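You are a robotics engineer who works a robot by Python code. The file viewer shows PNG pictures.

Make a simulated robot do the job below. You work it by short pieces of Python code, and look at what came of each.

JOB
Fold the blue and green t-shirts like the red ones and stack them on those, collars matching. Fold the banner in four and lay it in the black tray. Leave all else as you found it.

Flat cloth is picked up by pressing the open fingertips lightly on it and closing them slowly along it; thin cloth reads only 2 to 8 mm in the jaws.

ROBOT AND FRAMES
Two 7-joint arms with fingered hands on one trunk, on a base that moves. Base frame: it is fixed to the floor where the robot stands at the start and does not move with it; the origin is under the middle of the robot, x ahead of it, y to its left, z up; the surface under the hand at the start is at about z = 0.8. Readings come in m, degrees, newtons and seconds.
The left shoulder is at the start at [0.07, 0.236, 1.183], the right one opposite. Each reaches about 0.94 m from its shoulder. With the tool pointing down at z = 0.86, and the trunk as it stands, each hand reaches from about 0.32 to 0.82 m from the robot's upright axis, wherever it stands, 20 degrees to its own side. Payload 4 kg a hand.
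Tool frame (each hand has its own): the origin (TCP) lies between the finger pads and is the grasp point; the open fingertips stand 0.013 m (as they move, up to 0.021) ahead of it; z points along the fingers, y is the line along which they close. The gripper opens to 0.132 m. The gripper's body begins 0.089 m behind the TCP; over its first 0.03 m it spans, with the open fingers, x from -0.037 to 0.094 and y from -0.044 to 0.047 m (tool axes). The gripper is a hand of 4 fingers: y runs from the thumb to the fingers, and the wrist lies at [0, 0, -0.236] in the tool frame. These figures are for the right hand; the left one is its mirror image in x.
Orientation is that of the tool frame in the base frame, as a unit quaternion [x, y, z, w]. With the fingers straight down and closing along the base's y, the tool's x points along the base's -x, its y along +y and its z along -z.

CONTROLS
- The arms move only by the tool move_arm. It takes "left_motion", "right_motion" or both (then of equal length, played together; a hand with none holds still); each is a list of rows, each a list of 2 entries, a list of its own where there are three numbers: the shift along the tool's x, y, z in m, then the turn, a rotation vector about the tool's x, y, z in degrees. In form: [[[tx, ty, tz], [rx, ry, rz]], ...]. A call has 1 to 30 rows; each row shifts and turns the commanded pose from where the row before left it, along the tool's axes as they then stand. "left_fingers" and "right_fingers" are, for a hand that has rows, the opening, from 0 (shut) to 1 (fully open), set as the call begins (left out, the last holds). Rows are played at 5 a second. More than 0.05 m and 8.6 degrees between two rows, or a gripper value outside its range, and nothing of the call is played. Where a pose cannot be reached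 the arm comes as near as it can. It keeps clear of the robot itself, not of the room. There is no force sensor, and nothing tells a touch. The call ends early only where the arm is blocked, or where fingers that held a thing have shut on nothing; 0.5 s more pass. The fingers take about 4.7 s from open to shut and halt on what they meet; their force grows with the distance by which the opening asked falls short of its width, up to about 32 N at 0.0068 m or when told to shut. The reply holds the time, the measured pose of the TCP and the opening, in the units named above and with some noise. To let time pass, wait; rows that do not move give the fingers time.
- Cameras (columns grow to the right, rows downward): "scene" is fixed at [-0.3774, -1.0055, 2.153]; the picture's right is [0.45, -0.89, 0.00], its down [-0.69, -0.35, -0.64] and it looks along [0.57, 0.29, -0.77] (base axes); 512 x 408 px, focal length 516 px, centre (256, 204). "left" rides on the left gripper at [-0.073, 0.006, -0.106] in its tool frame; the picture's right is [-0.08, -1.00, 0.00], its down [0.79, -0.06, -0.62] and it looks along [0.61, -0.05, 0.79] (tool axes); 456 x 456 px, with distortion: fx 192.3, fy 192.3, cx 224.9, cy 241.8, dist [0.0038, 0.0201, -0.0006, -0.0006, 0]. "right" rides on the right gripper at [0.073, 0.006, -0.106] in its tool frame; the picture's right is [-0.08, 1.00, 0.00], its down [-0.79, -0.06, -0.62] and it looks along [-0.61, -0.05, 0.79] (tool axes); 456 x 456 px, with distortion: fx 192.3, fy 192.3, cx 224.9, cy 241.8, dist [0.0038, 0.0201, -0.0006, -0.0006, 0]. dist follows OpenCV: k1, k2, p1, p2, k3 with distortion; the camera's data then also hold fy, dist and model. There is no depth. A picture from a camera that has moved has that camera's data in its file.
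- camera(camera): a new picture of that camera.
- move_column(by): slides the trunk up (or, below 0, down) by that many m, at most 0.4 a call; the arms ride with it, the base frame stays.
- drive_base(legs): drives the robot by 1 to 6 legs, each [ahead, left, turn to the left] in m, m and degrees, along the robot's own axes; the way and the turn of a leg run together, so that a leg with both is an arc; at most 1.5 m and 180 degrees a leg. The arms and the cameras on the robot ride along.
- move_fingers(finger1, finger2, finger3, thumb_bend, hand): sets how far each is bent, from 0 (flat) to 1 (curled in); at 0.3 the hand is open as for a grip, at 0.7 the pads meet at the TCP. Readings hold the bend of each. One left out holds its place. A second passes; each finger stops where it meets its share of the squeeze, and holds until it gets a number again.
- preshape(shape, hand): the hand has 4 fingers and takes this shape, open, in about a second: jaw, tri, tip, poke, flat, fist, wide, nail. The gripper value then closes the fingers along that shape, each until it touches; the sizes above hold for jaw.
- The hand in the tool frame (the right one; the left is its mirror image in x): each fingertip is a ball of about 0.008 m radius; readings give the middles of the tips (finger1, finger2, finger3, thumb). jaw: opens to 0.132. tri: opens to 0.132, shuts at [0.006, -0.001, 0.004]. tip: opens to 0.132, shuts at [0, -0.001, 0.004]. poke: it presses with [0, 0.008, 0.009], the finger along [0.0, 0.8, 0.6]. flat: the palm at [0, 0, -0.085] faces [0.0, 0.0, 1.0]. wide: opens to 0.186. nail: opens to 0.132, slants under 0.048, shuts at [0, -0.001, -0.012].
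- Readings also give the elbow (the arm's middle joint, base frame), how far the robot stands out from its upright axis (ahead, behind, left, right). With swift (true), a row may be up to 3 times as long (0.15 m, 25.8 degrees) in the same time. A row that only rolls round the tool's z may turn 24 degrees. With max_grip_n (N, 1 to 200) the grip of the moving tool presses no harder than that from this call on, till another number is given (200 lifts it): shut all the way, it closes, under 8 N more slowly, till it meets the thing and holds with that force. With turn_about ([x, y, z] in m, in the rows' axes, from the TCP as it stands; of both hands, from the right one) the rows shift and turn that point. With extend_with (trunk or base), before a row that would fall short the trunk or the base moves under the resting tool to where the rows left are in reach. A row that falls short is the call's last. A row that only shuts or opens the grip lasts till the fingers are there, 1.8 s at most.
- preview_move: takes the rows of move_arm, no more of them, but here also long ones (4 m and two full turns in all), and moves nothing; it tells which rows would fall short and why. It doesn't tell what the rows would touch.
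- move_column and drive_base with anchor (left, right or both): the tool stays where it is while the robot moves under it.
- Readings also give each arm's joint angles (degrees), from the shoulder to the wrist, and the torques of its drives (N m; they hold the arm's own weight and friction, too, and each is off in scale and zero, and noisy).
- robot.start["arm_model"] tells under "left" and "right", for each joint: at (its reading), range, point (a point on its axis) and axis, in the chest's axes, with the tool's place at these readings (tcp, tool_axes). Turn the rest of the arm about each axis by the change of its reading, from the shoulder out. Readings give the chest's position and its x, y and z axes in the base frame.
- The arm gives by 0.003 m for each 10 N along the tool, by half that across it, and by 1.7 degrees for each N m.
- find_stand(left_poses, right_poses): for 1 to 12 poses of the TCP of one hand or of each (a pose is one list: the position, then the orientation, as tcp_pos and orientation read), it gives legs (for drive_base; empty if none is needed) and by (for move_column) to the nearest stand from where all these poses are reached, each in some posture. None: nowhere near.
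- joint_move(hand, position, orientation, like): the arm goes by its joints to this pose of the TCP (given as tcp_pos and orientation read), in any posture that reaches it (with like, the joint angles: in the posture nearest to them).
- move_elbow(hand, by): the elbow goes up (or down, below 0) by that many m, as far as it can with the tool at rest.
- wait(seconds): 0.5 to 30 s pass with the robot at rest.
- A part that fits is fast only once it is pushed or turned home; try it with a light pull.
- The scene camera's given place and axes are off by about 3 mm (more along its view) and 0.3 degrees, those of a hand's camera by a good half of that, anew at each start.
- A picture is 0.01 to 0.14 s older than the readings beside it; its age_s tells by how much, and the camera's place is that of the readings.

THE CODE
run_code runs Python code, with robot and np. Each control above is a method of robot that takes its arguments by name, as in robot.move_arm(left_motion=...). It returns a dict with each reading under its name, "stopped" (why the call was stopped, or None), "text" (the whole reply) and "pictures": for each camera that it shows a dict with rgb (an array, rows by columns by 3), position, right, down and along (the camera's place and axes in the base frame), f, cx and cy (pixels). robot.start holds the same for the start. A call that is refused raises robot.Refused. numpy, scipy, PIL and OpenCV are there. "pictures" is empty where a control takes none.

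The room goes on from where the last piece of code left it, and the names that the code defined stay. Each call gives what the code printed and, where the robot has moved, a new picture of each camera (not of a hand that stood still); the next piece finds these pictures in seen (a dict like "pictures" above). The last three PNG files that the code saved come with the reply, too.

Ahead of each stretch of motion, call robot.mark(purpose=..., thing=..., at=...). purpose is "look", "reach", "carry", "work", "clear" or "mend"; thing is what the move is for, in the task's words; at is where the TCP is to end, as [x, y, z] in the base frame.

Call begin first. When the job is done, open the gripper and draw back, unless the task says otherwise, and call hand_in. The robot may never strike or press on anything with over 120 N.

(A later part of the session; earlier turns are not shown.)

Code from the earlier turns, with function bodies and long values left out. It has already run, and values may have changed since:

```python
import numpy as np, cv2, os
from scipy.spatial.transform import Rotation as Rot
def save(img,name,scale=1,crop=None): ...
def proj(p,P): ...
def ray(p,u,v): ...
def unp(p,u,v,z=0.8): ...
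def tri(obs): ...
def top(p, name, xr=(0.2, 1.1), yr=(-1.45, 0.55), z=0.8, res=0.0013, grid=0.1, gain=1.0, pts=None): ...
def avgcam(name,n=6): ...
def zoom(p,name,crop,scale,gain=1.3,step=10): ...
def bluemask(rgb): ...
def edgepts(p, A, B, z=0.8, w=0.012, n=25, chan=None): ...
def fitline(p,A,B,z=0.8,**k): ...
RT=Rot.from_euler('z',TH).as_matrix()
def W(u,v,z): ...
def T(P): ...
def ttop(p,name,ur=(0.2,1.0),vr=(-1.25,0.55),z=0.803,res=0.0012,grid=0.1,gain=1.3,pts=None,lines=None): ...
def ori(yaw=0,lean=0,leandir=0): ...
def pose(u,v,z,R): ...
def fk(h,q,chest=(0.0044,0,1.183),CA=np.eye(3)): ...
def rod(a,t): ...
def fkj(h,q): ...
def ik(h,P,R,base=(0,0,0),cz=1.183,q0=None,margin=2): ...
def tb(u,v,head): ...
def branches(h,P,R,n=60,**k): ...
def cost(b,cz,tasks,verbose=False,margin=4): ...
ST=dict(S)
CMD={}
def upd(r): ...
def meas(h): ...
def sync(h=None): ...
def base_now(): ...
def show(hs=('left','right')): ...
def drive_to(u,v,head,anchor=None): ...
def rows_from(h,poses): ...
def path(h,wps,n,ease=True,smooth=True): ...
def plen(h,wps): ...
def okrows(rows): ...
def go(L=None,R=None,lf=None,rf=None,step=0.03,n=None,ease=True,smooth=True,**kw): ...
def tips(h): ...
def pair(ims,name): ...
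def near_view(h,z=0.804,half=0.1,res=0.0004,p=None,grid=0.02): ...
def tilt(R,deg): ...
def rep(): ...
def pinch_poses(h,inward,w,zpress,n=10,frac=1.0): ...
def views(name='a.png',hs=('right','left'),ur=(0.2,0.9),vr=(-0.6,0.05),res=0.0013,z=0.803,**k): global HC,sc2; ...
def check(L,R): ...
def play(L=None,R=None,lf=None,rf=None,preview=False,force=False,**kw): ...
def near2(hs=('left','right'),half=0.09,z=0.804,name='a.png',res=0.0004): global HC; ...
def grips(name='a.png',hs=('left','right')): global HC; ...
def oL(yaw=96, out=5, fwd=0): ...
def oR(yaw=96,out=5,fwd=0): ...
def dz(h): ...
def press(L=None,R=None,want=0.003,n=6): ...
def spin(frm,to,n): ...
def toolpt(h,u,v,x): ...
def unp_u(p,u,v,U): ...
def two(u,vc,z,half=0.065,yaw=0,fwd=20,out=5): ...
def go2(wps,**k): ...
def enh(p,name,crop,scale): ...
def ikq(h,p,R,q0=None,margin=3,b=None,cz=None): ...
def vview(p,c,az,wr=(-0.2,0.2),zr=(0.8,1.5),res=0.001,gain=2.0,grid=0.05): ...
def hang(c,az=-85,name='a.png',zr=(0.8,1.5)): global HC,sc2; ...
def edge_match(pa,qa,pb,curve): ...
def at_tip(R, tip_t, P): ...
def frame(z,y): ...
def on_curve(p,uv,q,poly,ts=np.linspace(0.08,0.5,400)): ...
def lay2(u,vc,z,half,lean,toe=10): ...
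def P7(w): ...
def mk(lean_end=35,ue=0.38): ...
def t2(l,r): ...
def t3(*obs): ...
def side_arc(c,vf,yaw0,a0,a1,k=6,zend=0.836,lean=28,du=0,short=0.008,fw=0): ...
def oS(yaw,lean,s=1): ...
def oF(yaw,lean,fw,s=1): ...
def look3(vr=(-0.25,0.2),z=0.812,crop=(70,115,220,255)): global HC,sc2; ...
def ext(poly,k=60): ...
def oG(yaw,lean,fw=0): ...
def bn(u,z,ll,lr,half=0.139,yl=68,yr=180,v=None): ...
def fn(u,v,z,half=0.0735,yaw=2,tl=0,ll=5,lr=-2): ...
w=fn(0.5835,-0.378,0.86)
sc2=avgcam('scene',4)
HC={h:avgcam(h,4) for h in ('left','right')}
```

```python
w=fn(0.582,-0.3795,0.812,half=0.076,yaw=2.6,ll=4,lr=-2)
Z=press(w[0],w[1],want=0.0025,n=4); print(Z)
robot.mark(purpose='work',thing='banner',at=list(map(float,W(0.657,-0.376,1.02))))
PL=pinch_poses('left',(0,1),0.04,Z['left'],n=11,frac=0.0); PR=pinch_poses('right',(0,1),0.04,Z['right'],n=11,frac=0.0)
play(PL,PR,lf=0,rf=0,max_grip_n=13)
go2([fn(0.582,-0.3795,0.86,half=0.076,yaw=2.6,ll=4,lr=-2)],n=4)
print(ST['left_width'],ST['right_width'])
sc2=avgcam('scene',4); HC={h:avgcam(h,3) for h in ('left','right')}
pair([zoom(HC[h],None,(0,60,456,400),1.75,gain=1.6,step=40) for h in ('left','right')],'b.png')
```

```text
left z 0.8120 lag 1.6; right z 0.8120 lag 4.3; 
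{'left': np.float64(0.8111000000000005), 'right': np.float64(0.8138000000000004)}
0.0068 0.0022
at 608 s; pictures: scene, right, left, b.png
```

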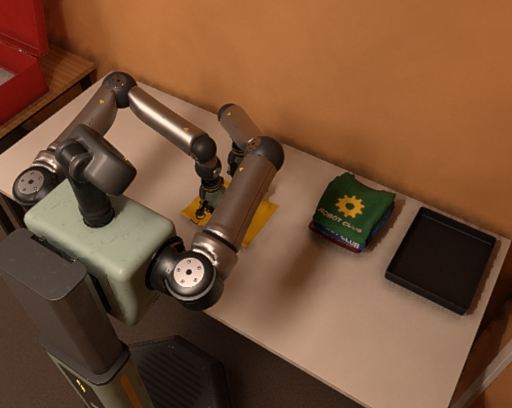

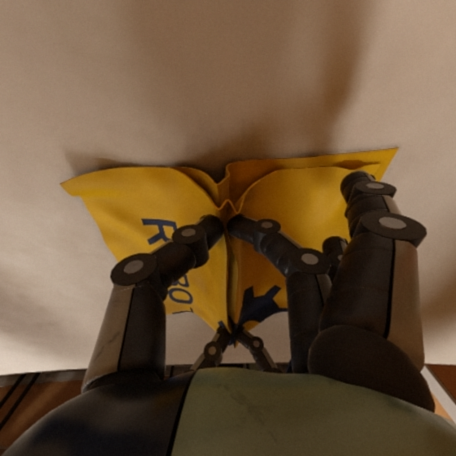

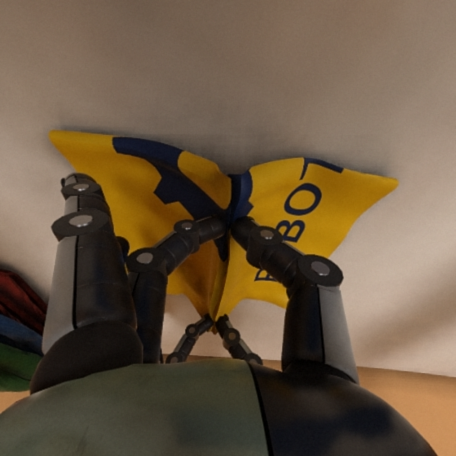

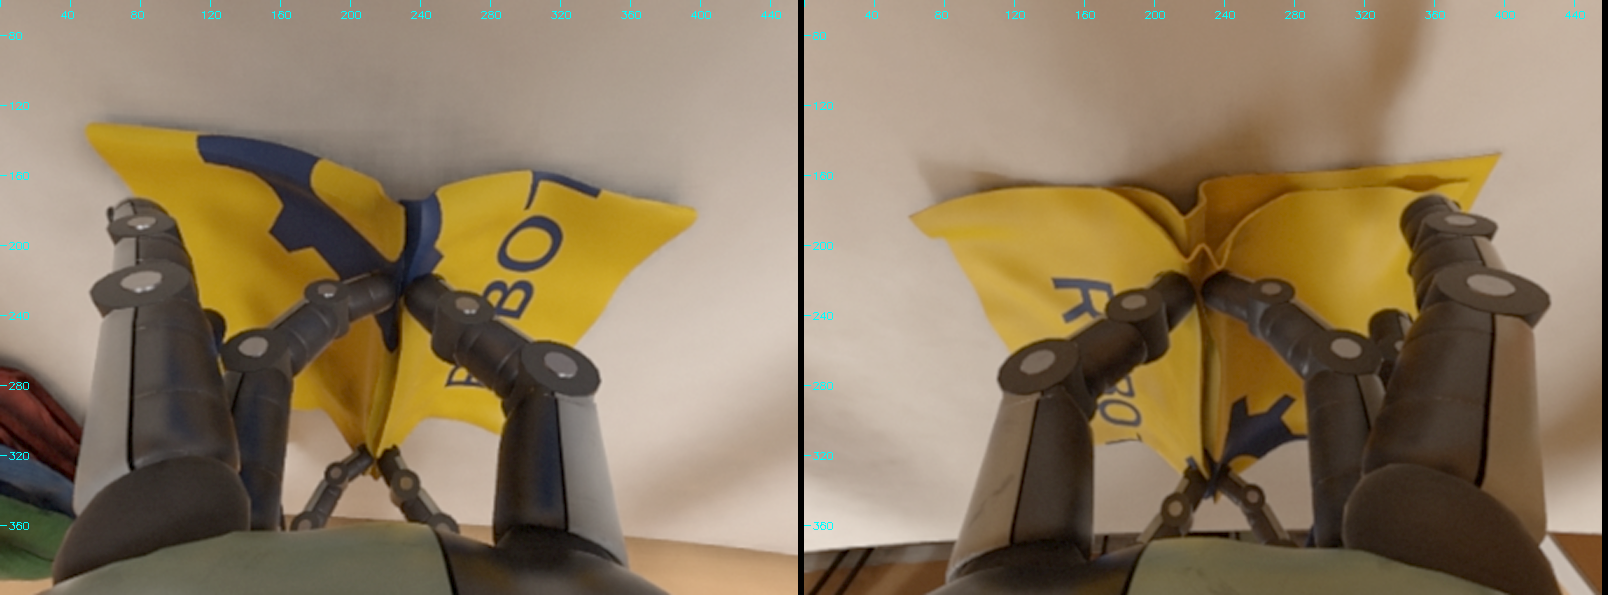

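```python
HC={h:avgcam(h,6) for h in ('left','right')}; sc2=avgcam('scene',8)
zoom(HC['right'],'a.png',(150,145,320,260),8,gain=1.5,step=10)
zoom(HC['left'],'b.png',(160,150,300,350),5,gain=1.5,step=10)
```

```text
at 608 s; pictures: a.png, b.png
```

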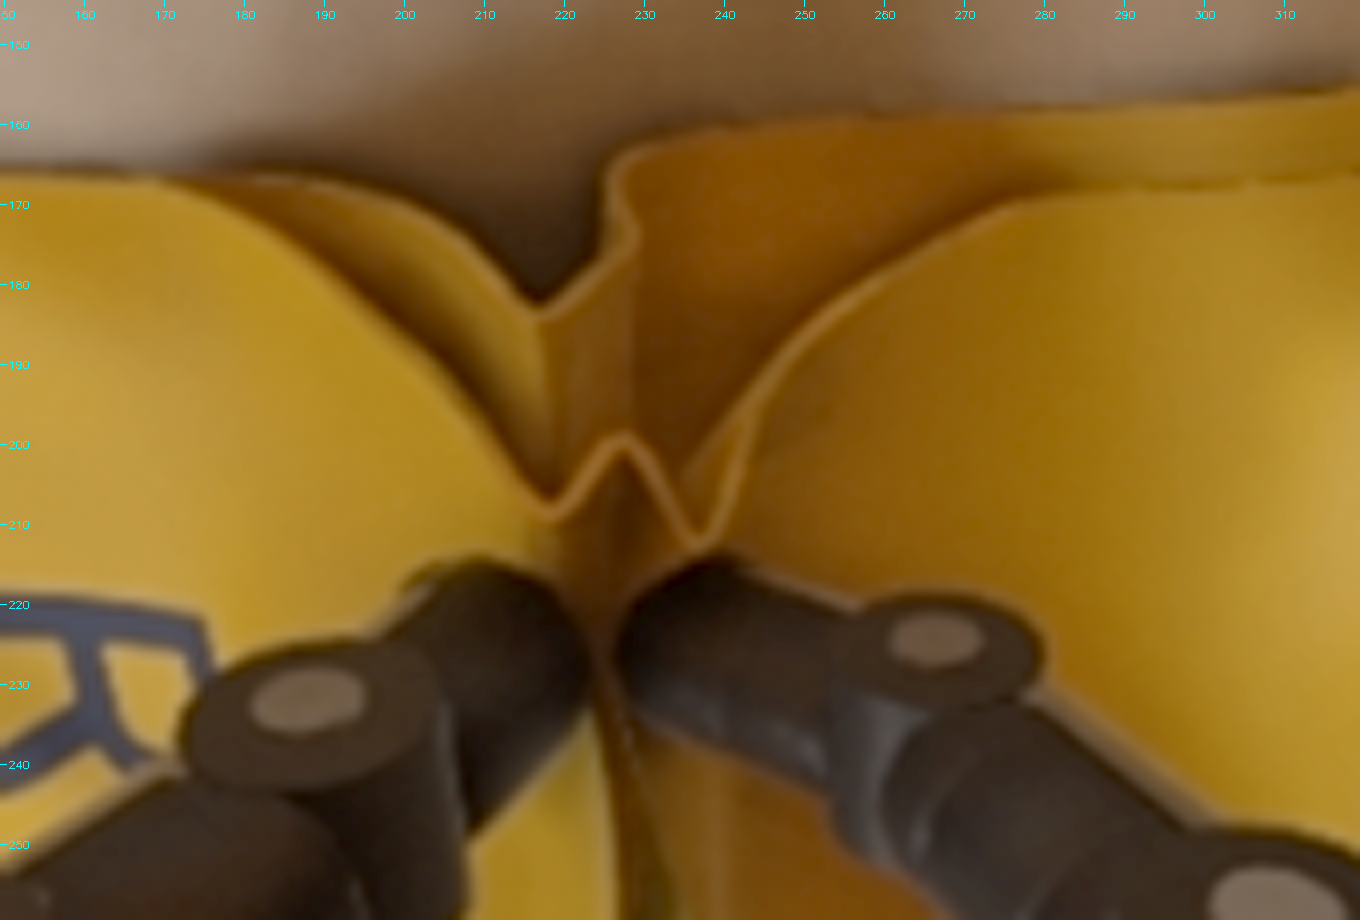

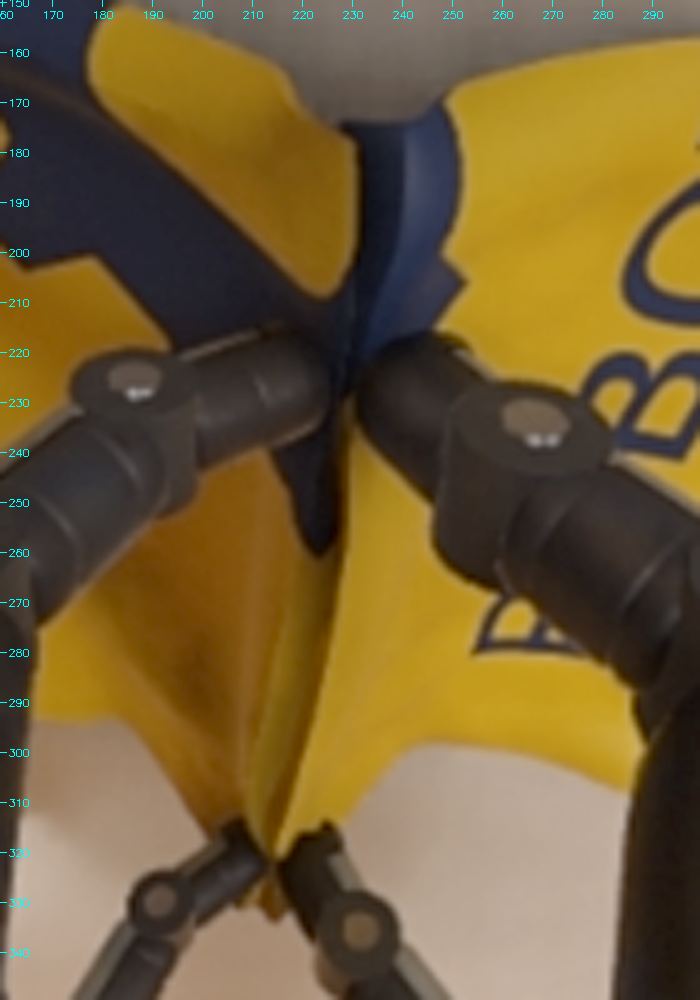

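```python
robot.mark(purpose='mend',thing='banner',at=list(map(float,W(0.657,-0.376,0.814))))
w=fn(0.582,-0.3795,0.845,half=0.076,yaw=2.6,ll=4,lr=-2)
go([(w[0][0],w[0][1],0.852,w[0][3])],[w[1]],n=2)
go(None,[w[1]],n=6,rf=0.04)
HC={h:avgcam(h,4) for h in ('left','right')}; sc2=avgcam('scene',6)
pair([zoom(HC['right'],None,(30,120,440,300),2.4,gain=1.5,step=20),ttop(HC['right'],None,ur=(0.56,0.74),vr=(-0.56,-0.2),res=0.0006,gain=1.4,z=0.805,grid=0.02)],'a.png')
```

```text
at 611 s; pictures: scene, right, left, a.png
```

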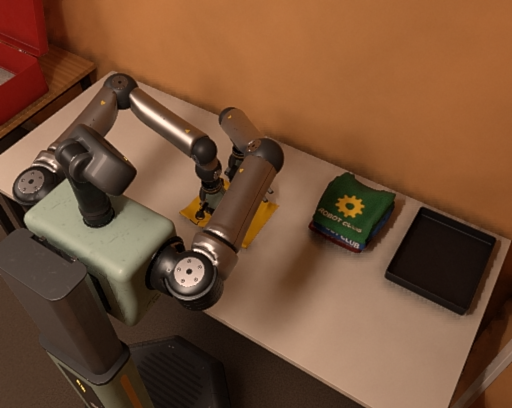

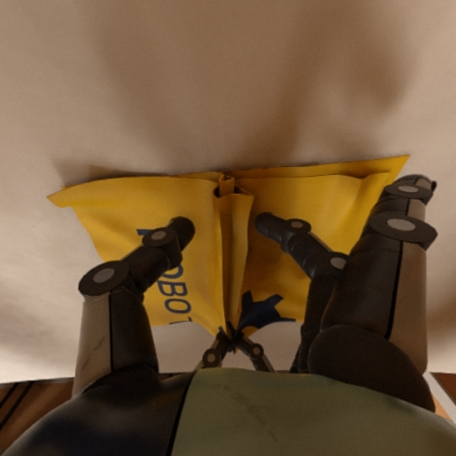

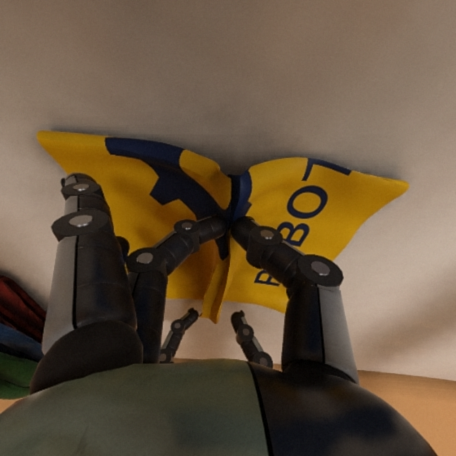

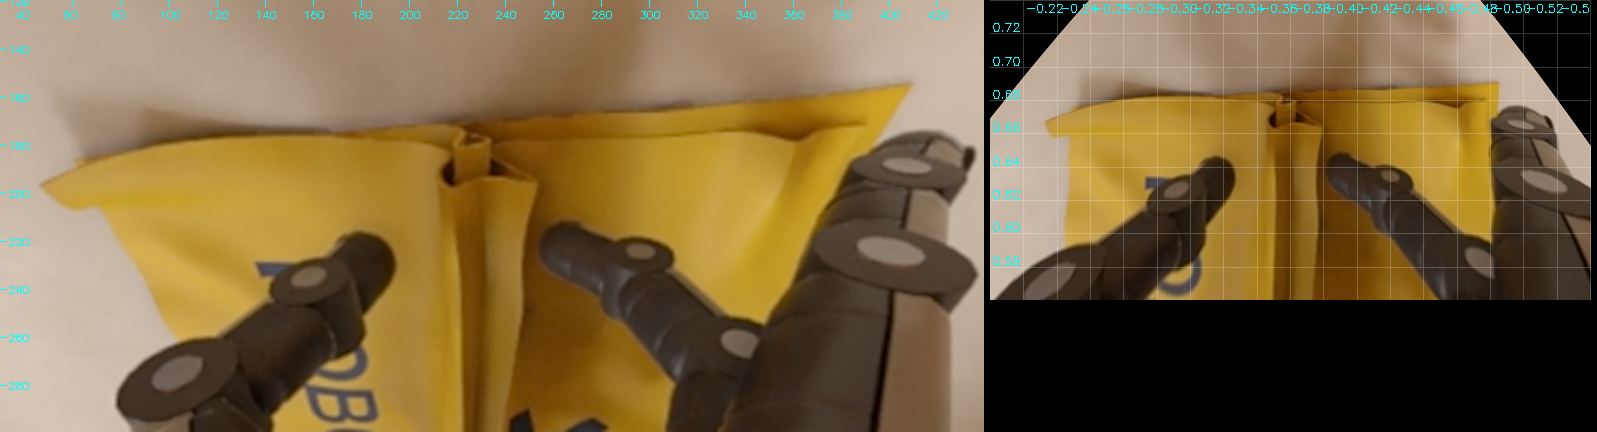

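```python
zoom(HC['right'],'a.png',(195,155,275,215),14,gain=1.6,step=10)
def atu(p,px,u):
    o=T(p['position']); d=T(p['position']+ray(p,*px))-o; return (o+d*(u-o[0])/d[0]).round(3)
for px,u in [((226,179),0.684),((226,170),0.684),((232,195),0.678),((212,194),0.678),((252,195),0.678),((260,168),0.686),((260,177),0.679)]: print(px,atu(HC['right'],px,u))
```

```text
(226, 179) [ 0.684 -0.377  0.819]
(226, 170) [ 0.684 -0.378  0.801]
(232, 195) [ 0.678 -0.381  0.831]
(212, 194) [ 0.678 -0.368  0.829]
(252, 195) [ 0.678 -0.394  0.832]
(260, 168) [ 0.686 -0.403  0.805]
(260, 177) [ 0.679 -0.403  0.804]
at 611 s; pictures: a.png
```

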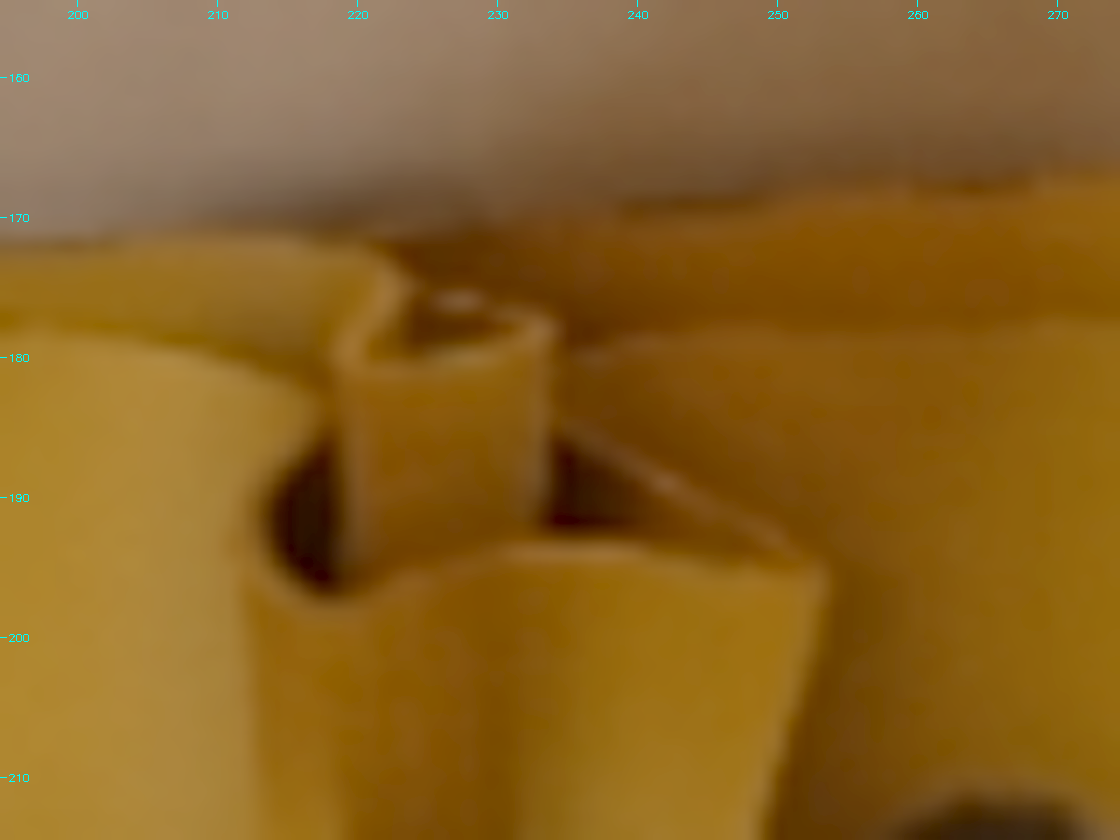

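```python
RRb=w[1][3]
go(None,[(0.655,-0.379,0.835,RRb),(0.655,-0.379,0.8175,RRb)],n=5,rf=0.03)
rep()
go(None,[(0.655,-0.379,0.817,RRb)],n=8,rf=0,max_grip_n=14)
go([(0.506,-0.383,0.885,w[0][3])],[(0.655,-0.378,0.866,RRb)],n=5)
print(ST['left_width'],ST['right_width'])
HC={h:avgcam(h,4) for h in ('left','right')}
pair([zoom(HC['right'],None,(130,130,340,300),4.5,gain=1.5,step=20),zoom(HC['left'],None,(120,130,330,360),3.3,gain=1.5,step=20)],'a.png')
```

```text
left dz -0.1 z 0.8520 w 0.0068 tipz [0.0016 0.0047 0.0047 0.0015] tq [21.8, 3.24, 9.58, -2.14, 0.0, -0.37, 0.15]
right dz 0.2 z 0.8175 w 0.0288 tipz [-0.0116  0.0052 -0.0136  0.0037] tq [24.46, 1.55, 4.76, -4.0, 0.06, -0.15, -0.09]
0.0068 0.0
at 618 s; pictures: scene, right, left, a.png
```

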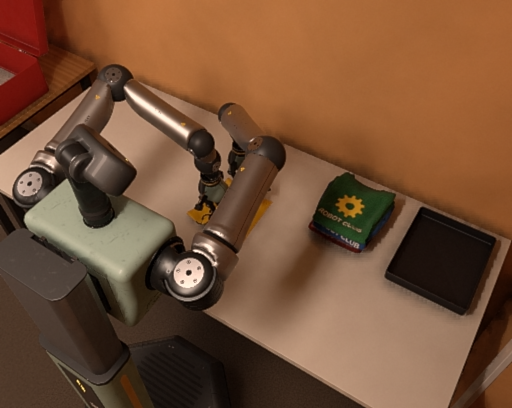

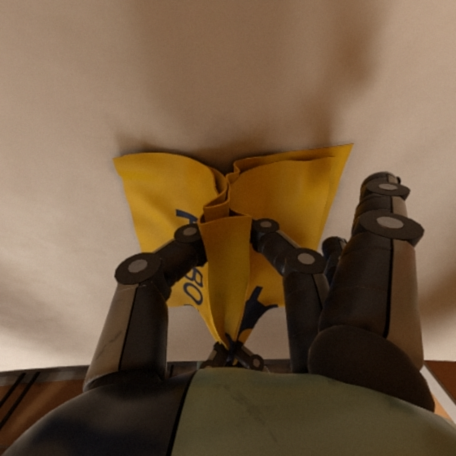

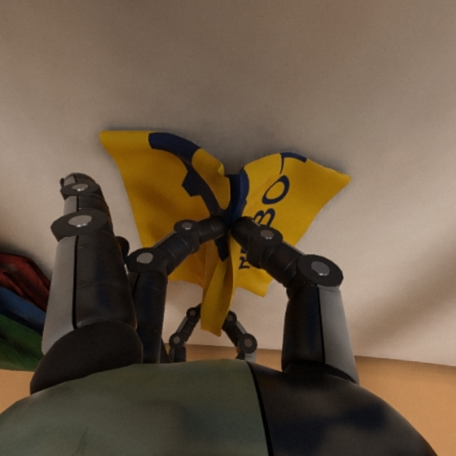

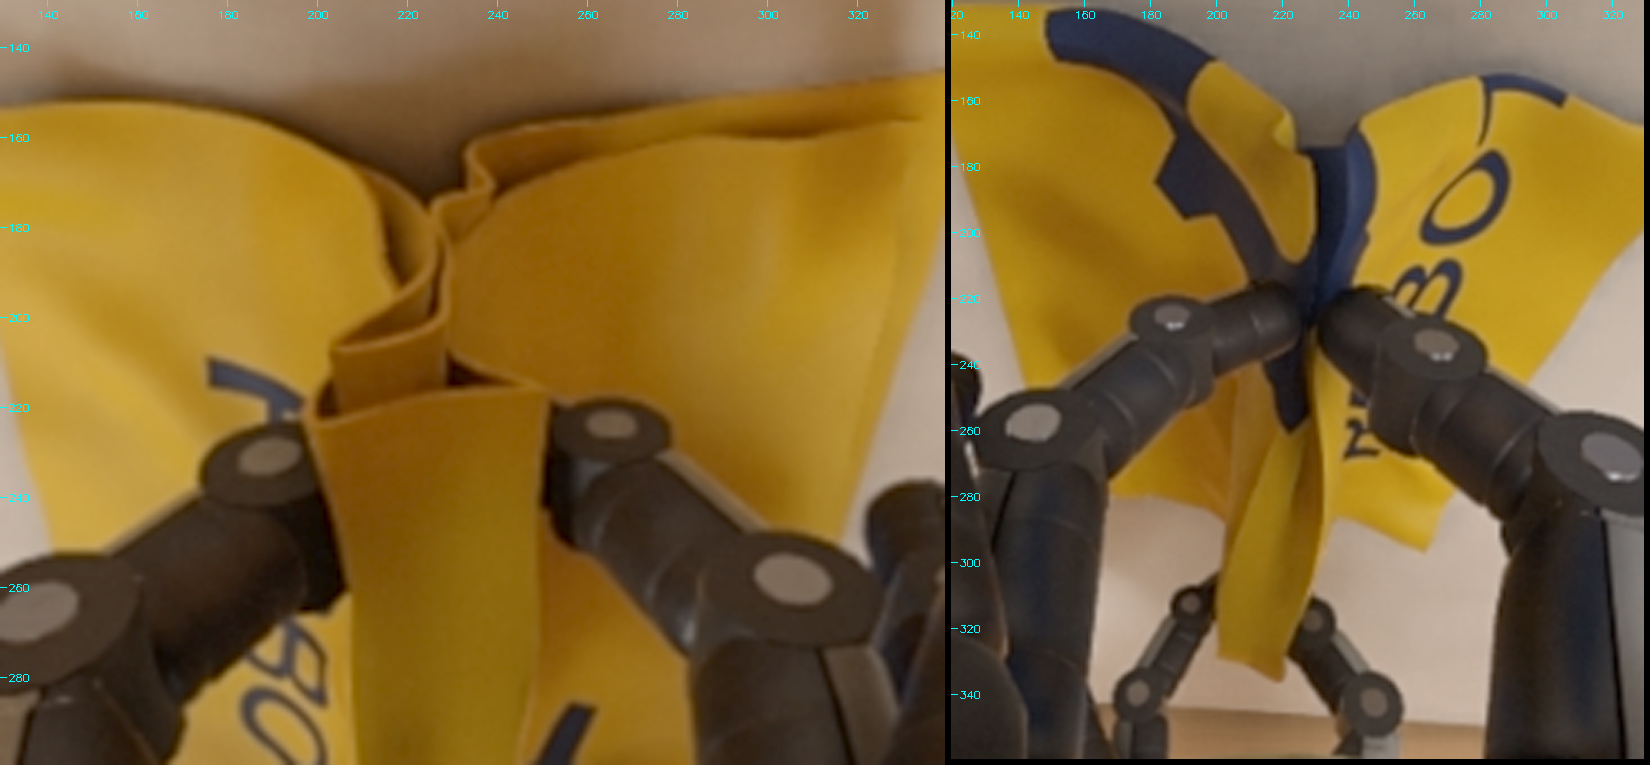

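```python
robot.mark(purpose='work',thing='banner',at=list(map(float,W(0.655,-0.378,1.01))))
print(T(meas('left')[0]),T(meas('right')[0]))
RLb=w[0][3]
go([(0.506,-0.383,1.035,RLb)],[(0.654,-0.378,1.01,RRb)],step=0.018)
print(ST['left_width'],ST['right_width'])
HC={h:avgcam(h,4) for h in ('left','right')}; sc2=avgcam('scene',6)
pair([zoom(HC['right'],None,(100,50,360,330),3,gain=1.5,step=20),zoom(HC['left'],None,(100,50,360,360),2.7,gain=1.5,step=20)],'a.png')
zoom(sc2,'b.png',(170,110,300,250),6,gain=1.4,step=20)
```

```text
[ 0.50629247 -0.38283049  0.8842    ] [ 0.65594697 -0.37806912  0.8662    ]
0.0068 0.0
at 625 s; pictures: scene, right, left, a.png, b.png
```

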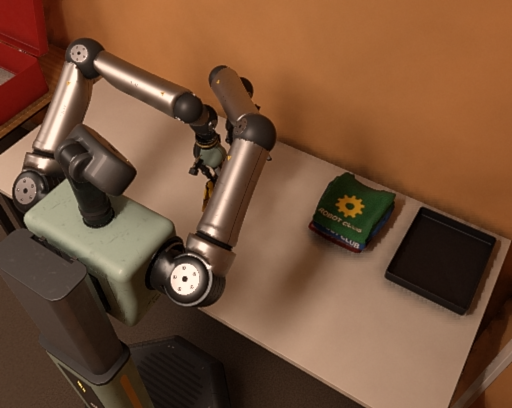

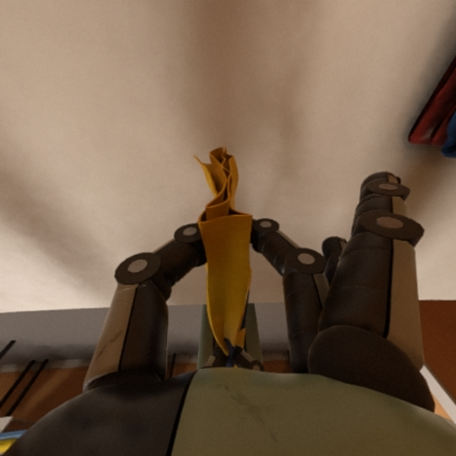

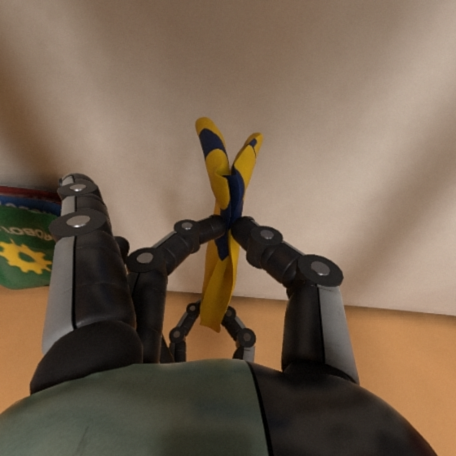

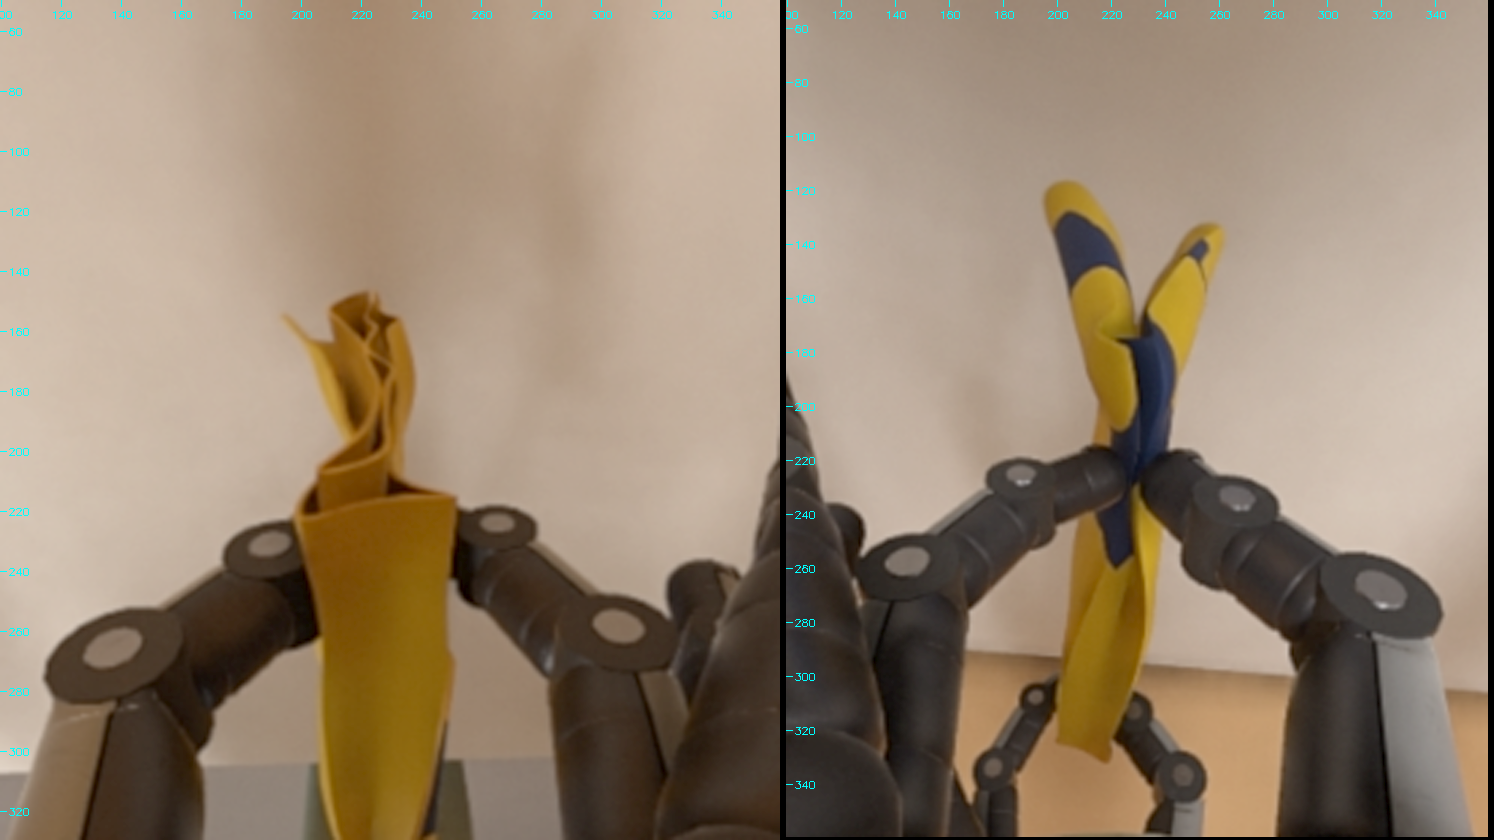

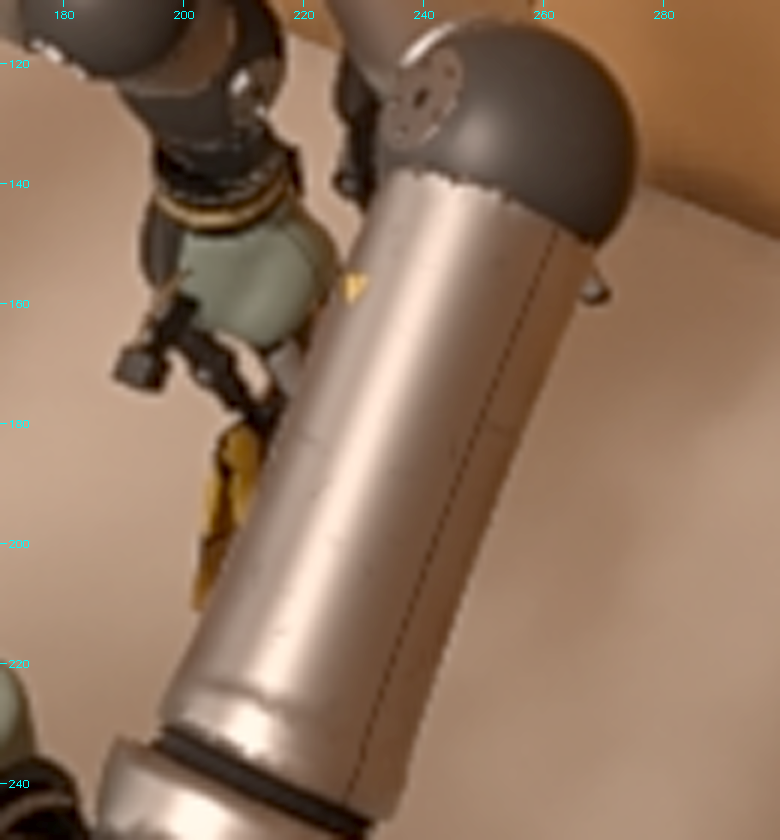

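```python
def ob(l,tl,yaw=0): return Rot.from_rotvec(RT@np.array([0,-1,0])*np.radians(l))*ori(180+yaw,tl,yaw-90)
TL=[(0.689,-1.165,0.985,ob(17,18)),(0.689,-1.135,0.968,ob(17,20)),(0.689,-1.09,0.948,ob(16,21)),(0.689,-1.04,0.915,ob(15,21)),(0.689,-0.995,0.877,ob(14,18)),(0.689,-0.968,0.852,ob(13,15))]
TR=[(0.837,-1.168,0.96,ob(12,18)),(0.837,-1.143,0.944,ob(12,20)),(0.837,-1.104,0.927,ob(12,21)),(0.837,-1.06,0.898,ob(12,21)),(0.837,-1.018,0.864,ob(12,21)),(0.837,-0.994,0.842,ob(12,20))]
for bv in (-0.86,-0.89,-0.92):
    print('base',bv)
    for h,ws in (('left',TL),('right',TR)):
        q=ST[h+'_joint angles']
        for i,ww in enumerate(ws):
            o=ikq(h,ww[:3],ww[3],q0=q,b=tb(0.135,bv,0)); q=o[0]
            if i in (0,2,5): print('  ',h,o)
```

```text
base -0.86
   left ([103, -20, -93, 60, -65, 1, 80], np.float64(0.008), np.float64(3.5), array([ 0.51, -0.77,  1.26]))
   left ([99, -8, -94, 74, -64, -2, 81], np.float64(0.0), np.float64(0.0), array([ 0.54, -0.7 ,  1.24]))
   left ([93, 6, -101, 87, -63, -7, 79], np.float64(0.0), np.float64(0.0), array([ 0.55, -0.62,  1.2 ]))
   right ([116, 18, -134, 66, -72, 15, -134], np.float64(0.0), np.float64(0.0), array([ 0.52, -1.18,  1.31]))
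   right ([110, 10, -130, 62, -76, 12, -129], np.float64(0.0), np.float64(0.0), array([ 0.54, -1.13,  1.28]))
   right ([97, -5, -128, 45, -76, 10, -126], np.float64(0.0), np.float64(0.0), array([ 0.55, -1.04,  1.21]))
base -0.89
   left ([111, -20, -103, 63, -61, 11, 86], np.float64(0.0), np.float64(0.0), array([ 0.5 , -0.8 ,  1.29]))
   left ([106, -4, -103, 82, -56, 3, 87], np.float64(0.0), np.float64(0.0), array([ 0.54, -0.71,  1.27]))
   left ([99, 9, -109, 93, -56, -3, 82], np.float64(0.0), np.float64(0.0), array([ 0.55, -0.63,  1.23]))
   right ([115, 15, -133, 66, -73, 16, -132], np.float64(0.0), np.float64(0.0), array([ 0.52, -1.19,  1.31]))
   right ([109, 6, -129, 59, -77, 13, -128], np.float64(0.0), np.float64(0.0), array([ 0.54, -1.14,  1.28]))
   right ([95, -11, -130, 38, -76, 13, -127], np.float64(0.0), np.float64(0.0), array([ 0.54, -1.04,  1.2 ]))
base -0.92
   left ([112, -14, -104, 71, -59, 11, 89], np.float64(0.0), np.float64(0.0), array([ 0.51, -0.8 ,  1.3 ]))
   left ([108, 1, -105, 88, -54, 3, 88], np.float64(0.0), np.float64(0.0), array([ 0.54, -0.71,  1.28]))
   left ([101, 14, -112, 97, -53, -2, 82], np.float64(0.0), np.float64(0.0), array([ 0.54, -0.63,  1.24]))
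   right ([115, 11, -133, 65, -73, 17, -130], np.float64(0.0), np.float64(0.0), array([ 0.53, -1.2 ,  1.31]))
   right ([109, 2, -130, 57, -77, 15, -127], np.float64(0.0), np.float64(0.0), array([ 0.54, -1.14,  1.28]))
   right ([92, -19, -134, 27, -77, 19, -130], np.float64(0.0), np.float64(0.0), array([ 0.53, -1.02,  1.18]))
at 625 s; pictures: none, as the robot has not moved
```

```python
print({k:v for k,v in ST.items() if 'stand' in k or 'out' in k or 'extent' in k})
print([k for k in ST.keys()])
s0=robot.start['pictures']['scene']
zoom(s0,'a.png',(0,150,200,408),3.5,gain=1.8,step=20)
print(T(unp(sc2,58,285,0.0)),T(unp(sc2,32,265,0.0)))
```

```text
{'stands out': [0.7, 0.29, 0.34, 0.3], "left joints allow a turn about the tool's z of": [290.0, -70.0], "right joints allow a turn about the tool's z of": [290.0, -80.0], 'left hand out of reach, approached as far as the arm can': 'row 4 (row 4: joint 4, 5 at its end (1 is at the shoulder); short by 0.023 m and 3.0 degrees)'}
['stopped', 'text', 'clock', 'left_tcp_pos', 'left_orientation', 'left_width', 'left_shape', 'left_bend', 'left_fingertips', 'left_joint angles', 'left_joint torques', 'left_elbow', 'right_tcp_pos', 'right_orientation', 'right_width', 'right_shape', 'right_bend', 'right_fingertips', 'right_joint angles', 'right_joint torques', 'right_elbow', 'trunk travel left (down, up)', 'robot x, y, heading', 'stands out', 'chest position', 'chest axes', 'pictures', 'arm_model', "left joints allow a turn about the tool's z of", "right joints allow a turn about the tool's z of", 'left hand out of reach, approached as far as the arm can']
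[0.28856337 0.44529758 0.        ] [0.30191667 0.63754757 0.        ]
at 625 s; pictures: a.png
```

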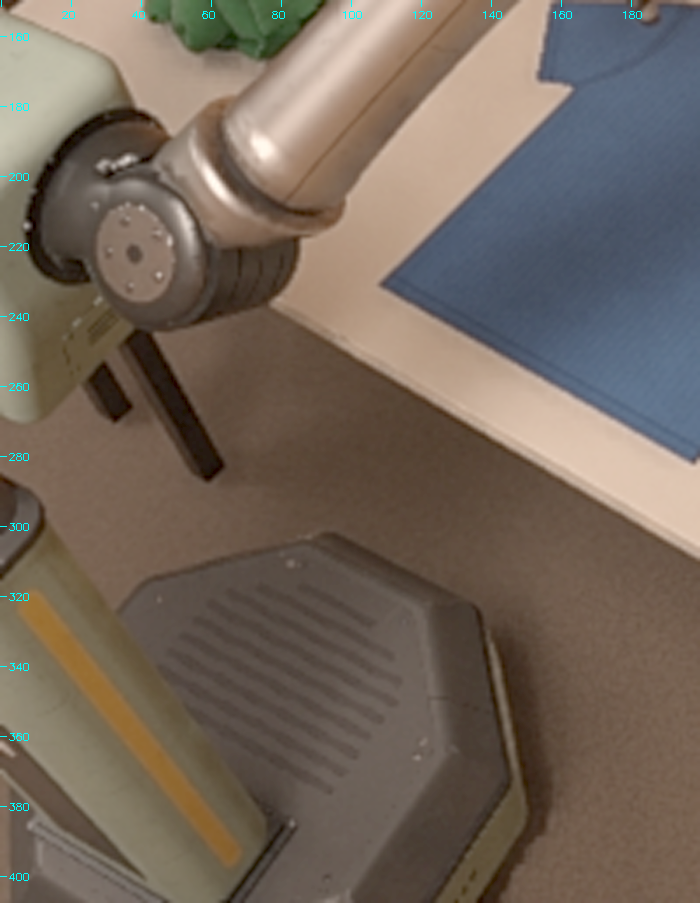

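```python
for z in (0.05,0.12,0.2):
    print(z,[unp(s0,*p,z)[:2].round(3).tolist() for p in [(150,382),(137,323),(94,302),(42,315)]])
import itertools
TL=[(0.689,-1.15,0.985,ob(17,16)),(0.689,-1.125,0.966,ob(17,19)),(0.689,-1.085,0.946,ob(16,21)),(0.689,-1.04,0.915,ob(15,21)),(0.689,-0.995,0.877,ob(14,18)),(0.689,-0.968,0.852,ob(13,15))]
TR=[(0.837,-1.153,0.96,ob(14,16)),(0.837,-1.133,0.942,ob(14,19)),(0.837,-1.099,0.925,ob(14,21)),(0.837,-1.06,0.898,ob(14,21)),(0.837,-1.018,0.864,ob(14,21)),(0.837,-0.994,0.842,ob(14,20))]
for bu,bv,hd in ((0.13,-0.83,0),(0.13,-0.83,-8),(0.12,-0.84,-6),(0.13,-0.82,-12)):
    print('base',bu,bv,hd)
    for h,ws in (('left',TL),('right',TR)):
        q=ST[h+'_joint angles']
        for i,ww in enumerate(ws):
            o=ikq(h,ww[:3],ww[3],q0=q,b=tb(bu,bv,hd)); q=o[0]
            if i in (0,1,5): print('  ',h,o[:3])
```

```text
0.05 [[0.125, -0.26], [0.318, -0.057], [0.315, 0.179], [0.157, 0.345]]
0.12 [[0.108, -0.285], [0.295, -0.089], [0.292, 0.139], [0.139, 0.301]]
0.2 [[0.089, -0.313], [0.269, -0.125], [0.266, 0.094], [0.119, 0.249]]
base 0.13 -0.83 0
   left ([102, -20, -93, 60, -64, 0, 79], np.float64(0.017), np.float64(6.9))
   left ([101, -20, -93, 58, -66, -1, 77], np.float64(0.004), np.float64(1.7))
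   left ([91, 1, -98, 81, -65, -7, 77], np.float64(0.0), np.float64(0.0))
   right ([116, 22, -133, 68, -70, 13, -135], np.float64(0.0), np.float64(0.0))
   right ([114, 18, -133, 67, -71, 11, -132], np.float64(0.0), np.float64(0.0))
   right ([98, 0, -127, 53, -73, 6, -124], np.float64(0.0), np.float64(0.0))
base 0.13 -0.83 -8
   left ([111, -20, -106, 57, -63, 13, 88], np.float64(0.0), np.float64(0.0))
   left ([108, -12, -105, 69, -59, 7, 91], np.float64(0.0), np.float64(0.0))
   left ([101, 10, -112, 92, -55, -3, 89], np.float64(0.0), np.float64(0.0))
   right ([114, 7, -137, 57, -65, 22, -137], np.float64(0.0), np.float64(0.0))
   right ([111, 3, -136, 55, -68, 19, -135], np.float64(0.0), np.float64(0.0))
   right ([94, -17, -134, 31, -72, 16, -133], np.float64(0.0), np.float64(0.0))
base 0.12 -0.84 -6
   left ([105, -20, -96, 52, -70, 4, 79], np.float64(0.002), np.float64(0.7))
   left ([102, -12, -95, 63, -67, 0, 81], np.float64(0.0), np.float64(0.0))
   left ([93, 11, -101, 88, -63, -7, 81], np.float64(0.0), np.float64(0.0))
   right ([113, 8, -137, 55, -67, 22, -137], np.float64(0.0), np.float64(0.0))
   right ([110, 4, -136, 53, -69, 19, -135], np.float64(0.0), np.float64(0.0))
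   right ([92, -18, -137, 26, -72, 19, -134], np.float64(0.0), np.float64(0.0))
base 0.13 -0.82 -12
   left ([117, -17, -116, 63, -54, 19, 99], np.float64(0.0), np.float64(0.0))
   left ([115, -10, -116, 74, -50, 12, 100], np.float64(0.0), np.float64(0.0))
   left ([107, 11, -121, 96, -47, 0, 96], np.float64(0.0), np.float64(0.0))
   right ([110, 1, -135, 47, -68, 23, -143], np.float64(0.0), np.float64(0.0))
   right ([107, -3, -135, 45, -69, 21, -141], np.float64(0.0), np.float64(0.0))
   right ([93, -20, -134, 29, -70, 16, -135], np.float64(0.004), np.float64(1.8))
at 625 s; pictures: none, as the robot has not moved
```

```python
robot.mark(purpose='carry',thing='banner',at=list(map(float,W(0.837,-0.994,0.842))))
go([(0.51,-0.383,1.10,ob(12,0,2.6))],[(0.658,-0.378,1.075,ob(7,0,2.6))],n=4)
r=drive_to(0.13,-0.83,-8); print(r['stopped'])
print(T([*base_now()[:2],0]),base_now(),T(CMD['left'][0]),T(CMD['right'][0]),ST['left_width'],ST['right_width'])
HC={h:avgcam(h,4) for h in ('left','right')}; sc2=avgcam('scene',6)
pair([zoom(HC[h],None,(0,0,456,400),1.75,gain=1.9,step=40) for h in ('left','right')],'b.png')
pair([ttop(HC[h],None,ur=(0.56,0.98),vr=(-1.22,-0.80),res=0.0008,gain=2.6,z=0.838,grid=0.05) for h in ('left','right')],'a.png')
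```

```text
None
[ 0.12835399 -0.82685966  0.        ] (0.0558, -0.8349, -13.2) [ 0.57378633 -0.89268817  1.0998    ] [ 0.72088785 -0.90923038  1.0755    ] 0.0065 0.0
at 631 s; pictures: scene, right, left, b.png, a.png
```

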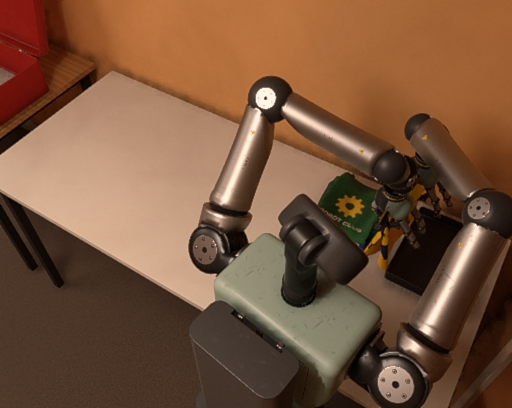

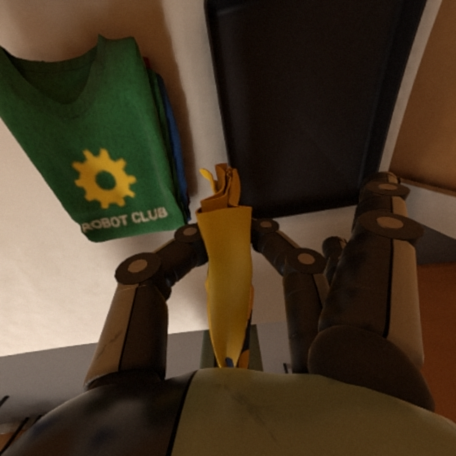

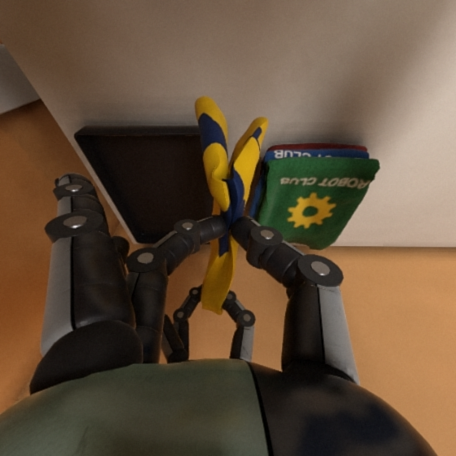

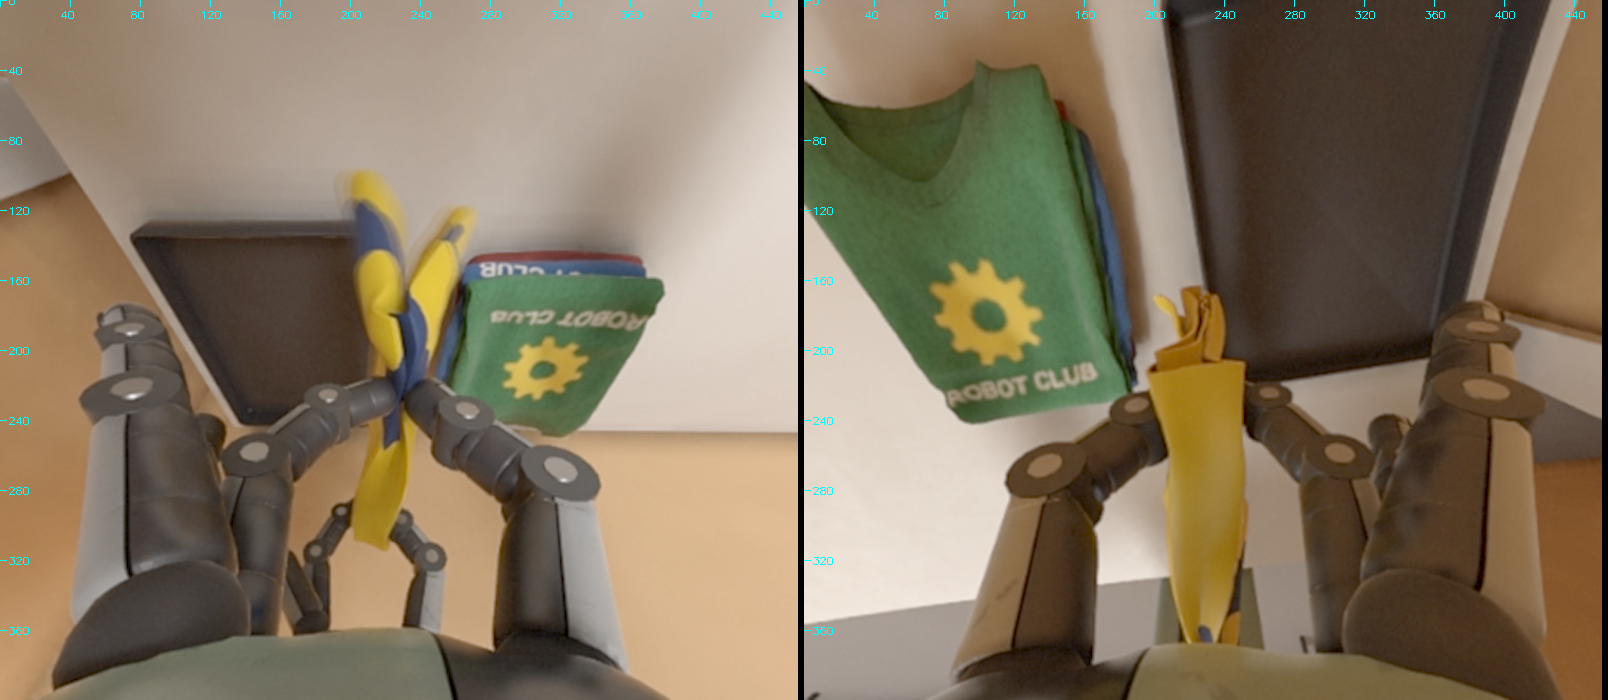

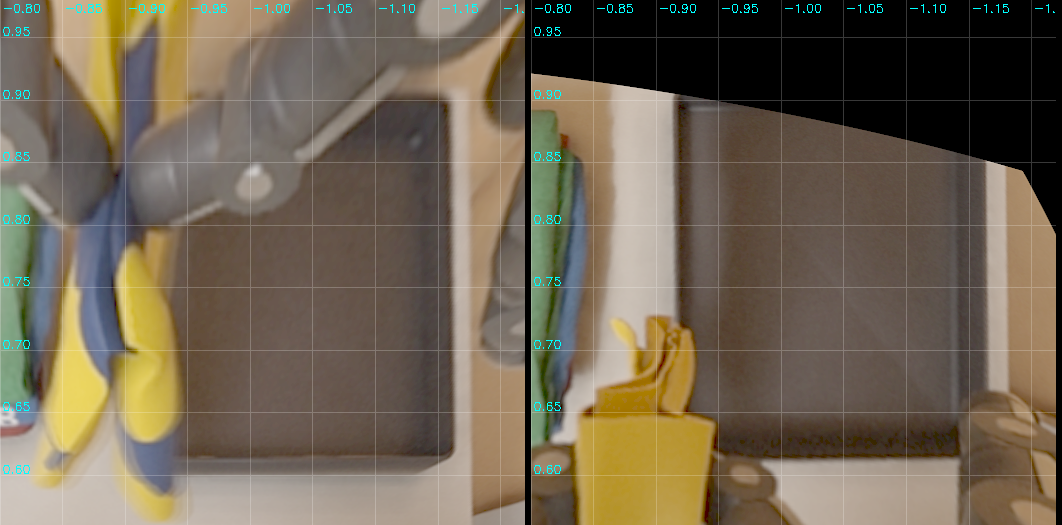

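```python
HC={h:avgcam(h,3) for h in ('left','right')}; sc2=avgcam('scene',6)
pair([zoom(sc2,None,(350,205,420,280),9,gain=1.5,step=10),zoom(HC['left'],None,(180,85,290,200),6,gain=1.5,step=10)],'a.png')
```

```text
at 631 s; pictures: a.png
```

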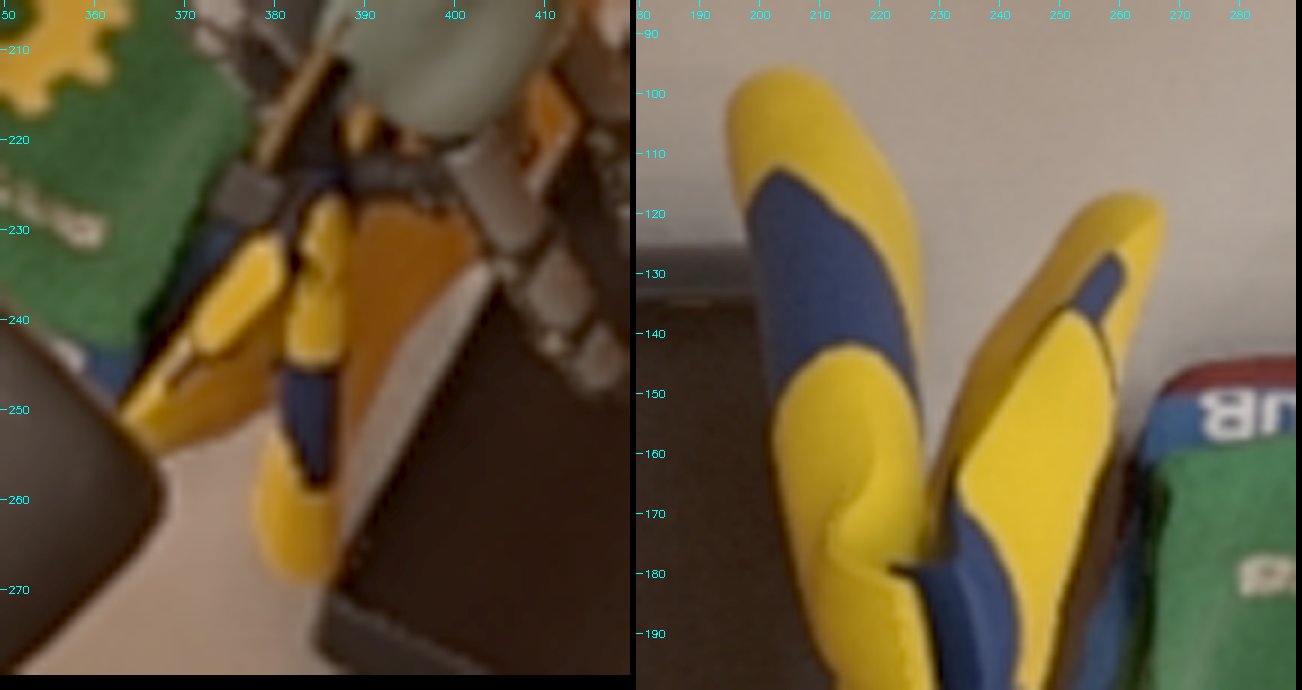

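```python
t3((sc2,383,269),(HC['left'],204,96))
t3((sc2,364,254),(HC['left'],263,117))
print(T(meas('left')[0]),T(meas('right')[0]))
for z in (0.94,0.955): print(z,T(unp(HC['right'],224,165,z)).round(3),T(unp(HC['right'],200,168,z)).round(3))
```

```text
[ 0.537 -0.922  0.955] [array([-1.7, -0. ]), array([-4. ,  2.7])]
[ 0.55  -0.861  0.965] [array([-0.7, -0.5]), array([-2.3, -0.1])]
[ 0.57378633 -0.89268817  1.0998    ] [ 0.72088785 -0.90923038  1.0755    ]
0.94 [ 0.74  -0.912  0.94 ] [ 0.742 -0.882  0.94 ]
0.955 [ 0.743 -0.912  0.955] [ 0.744 -0.884  0.955]
at 631 s; pictures: none, as the robot has not moved
```

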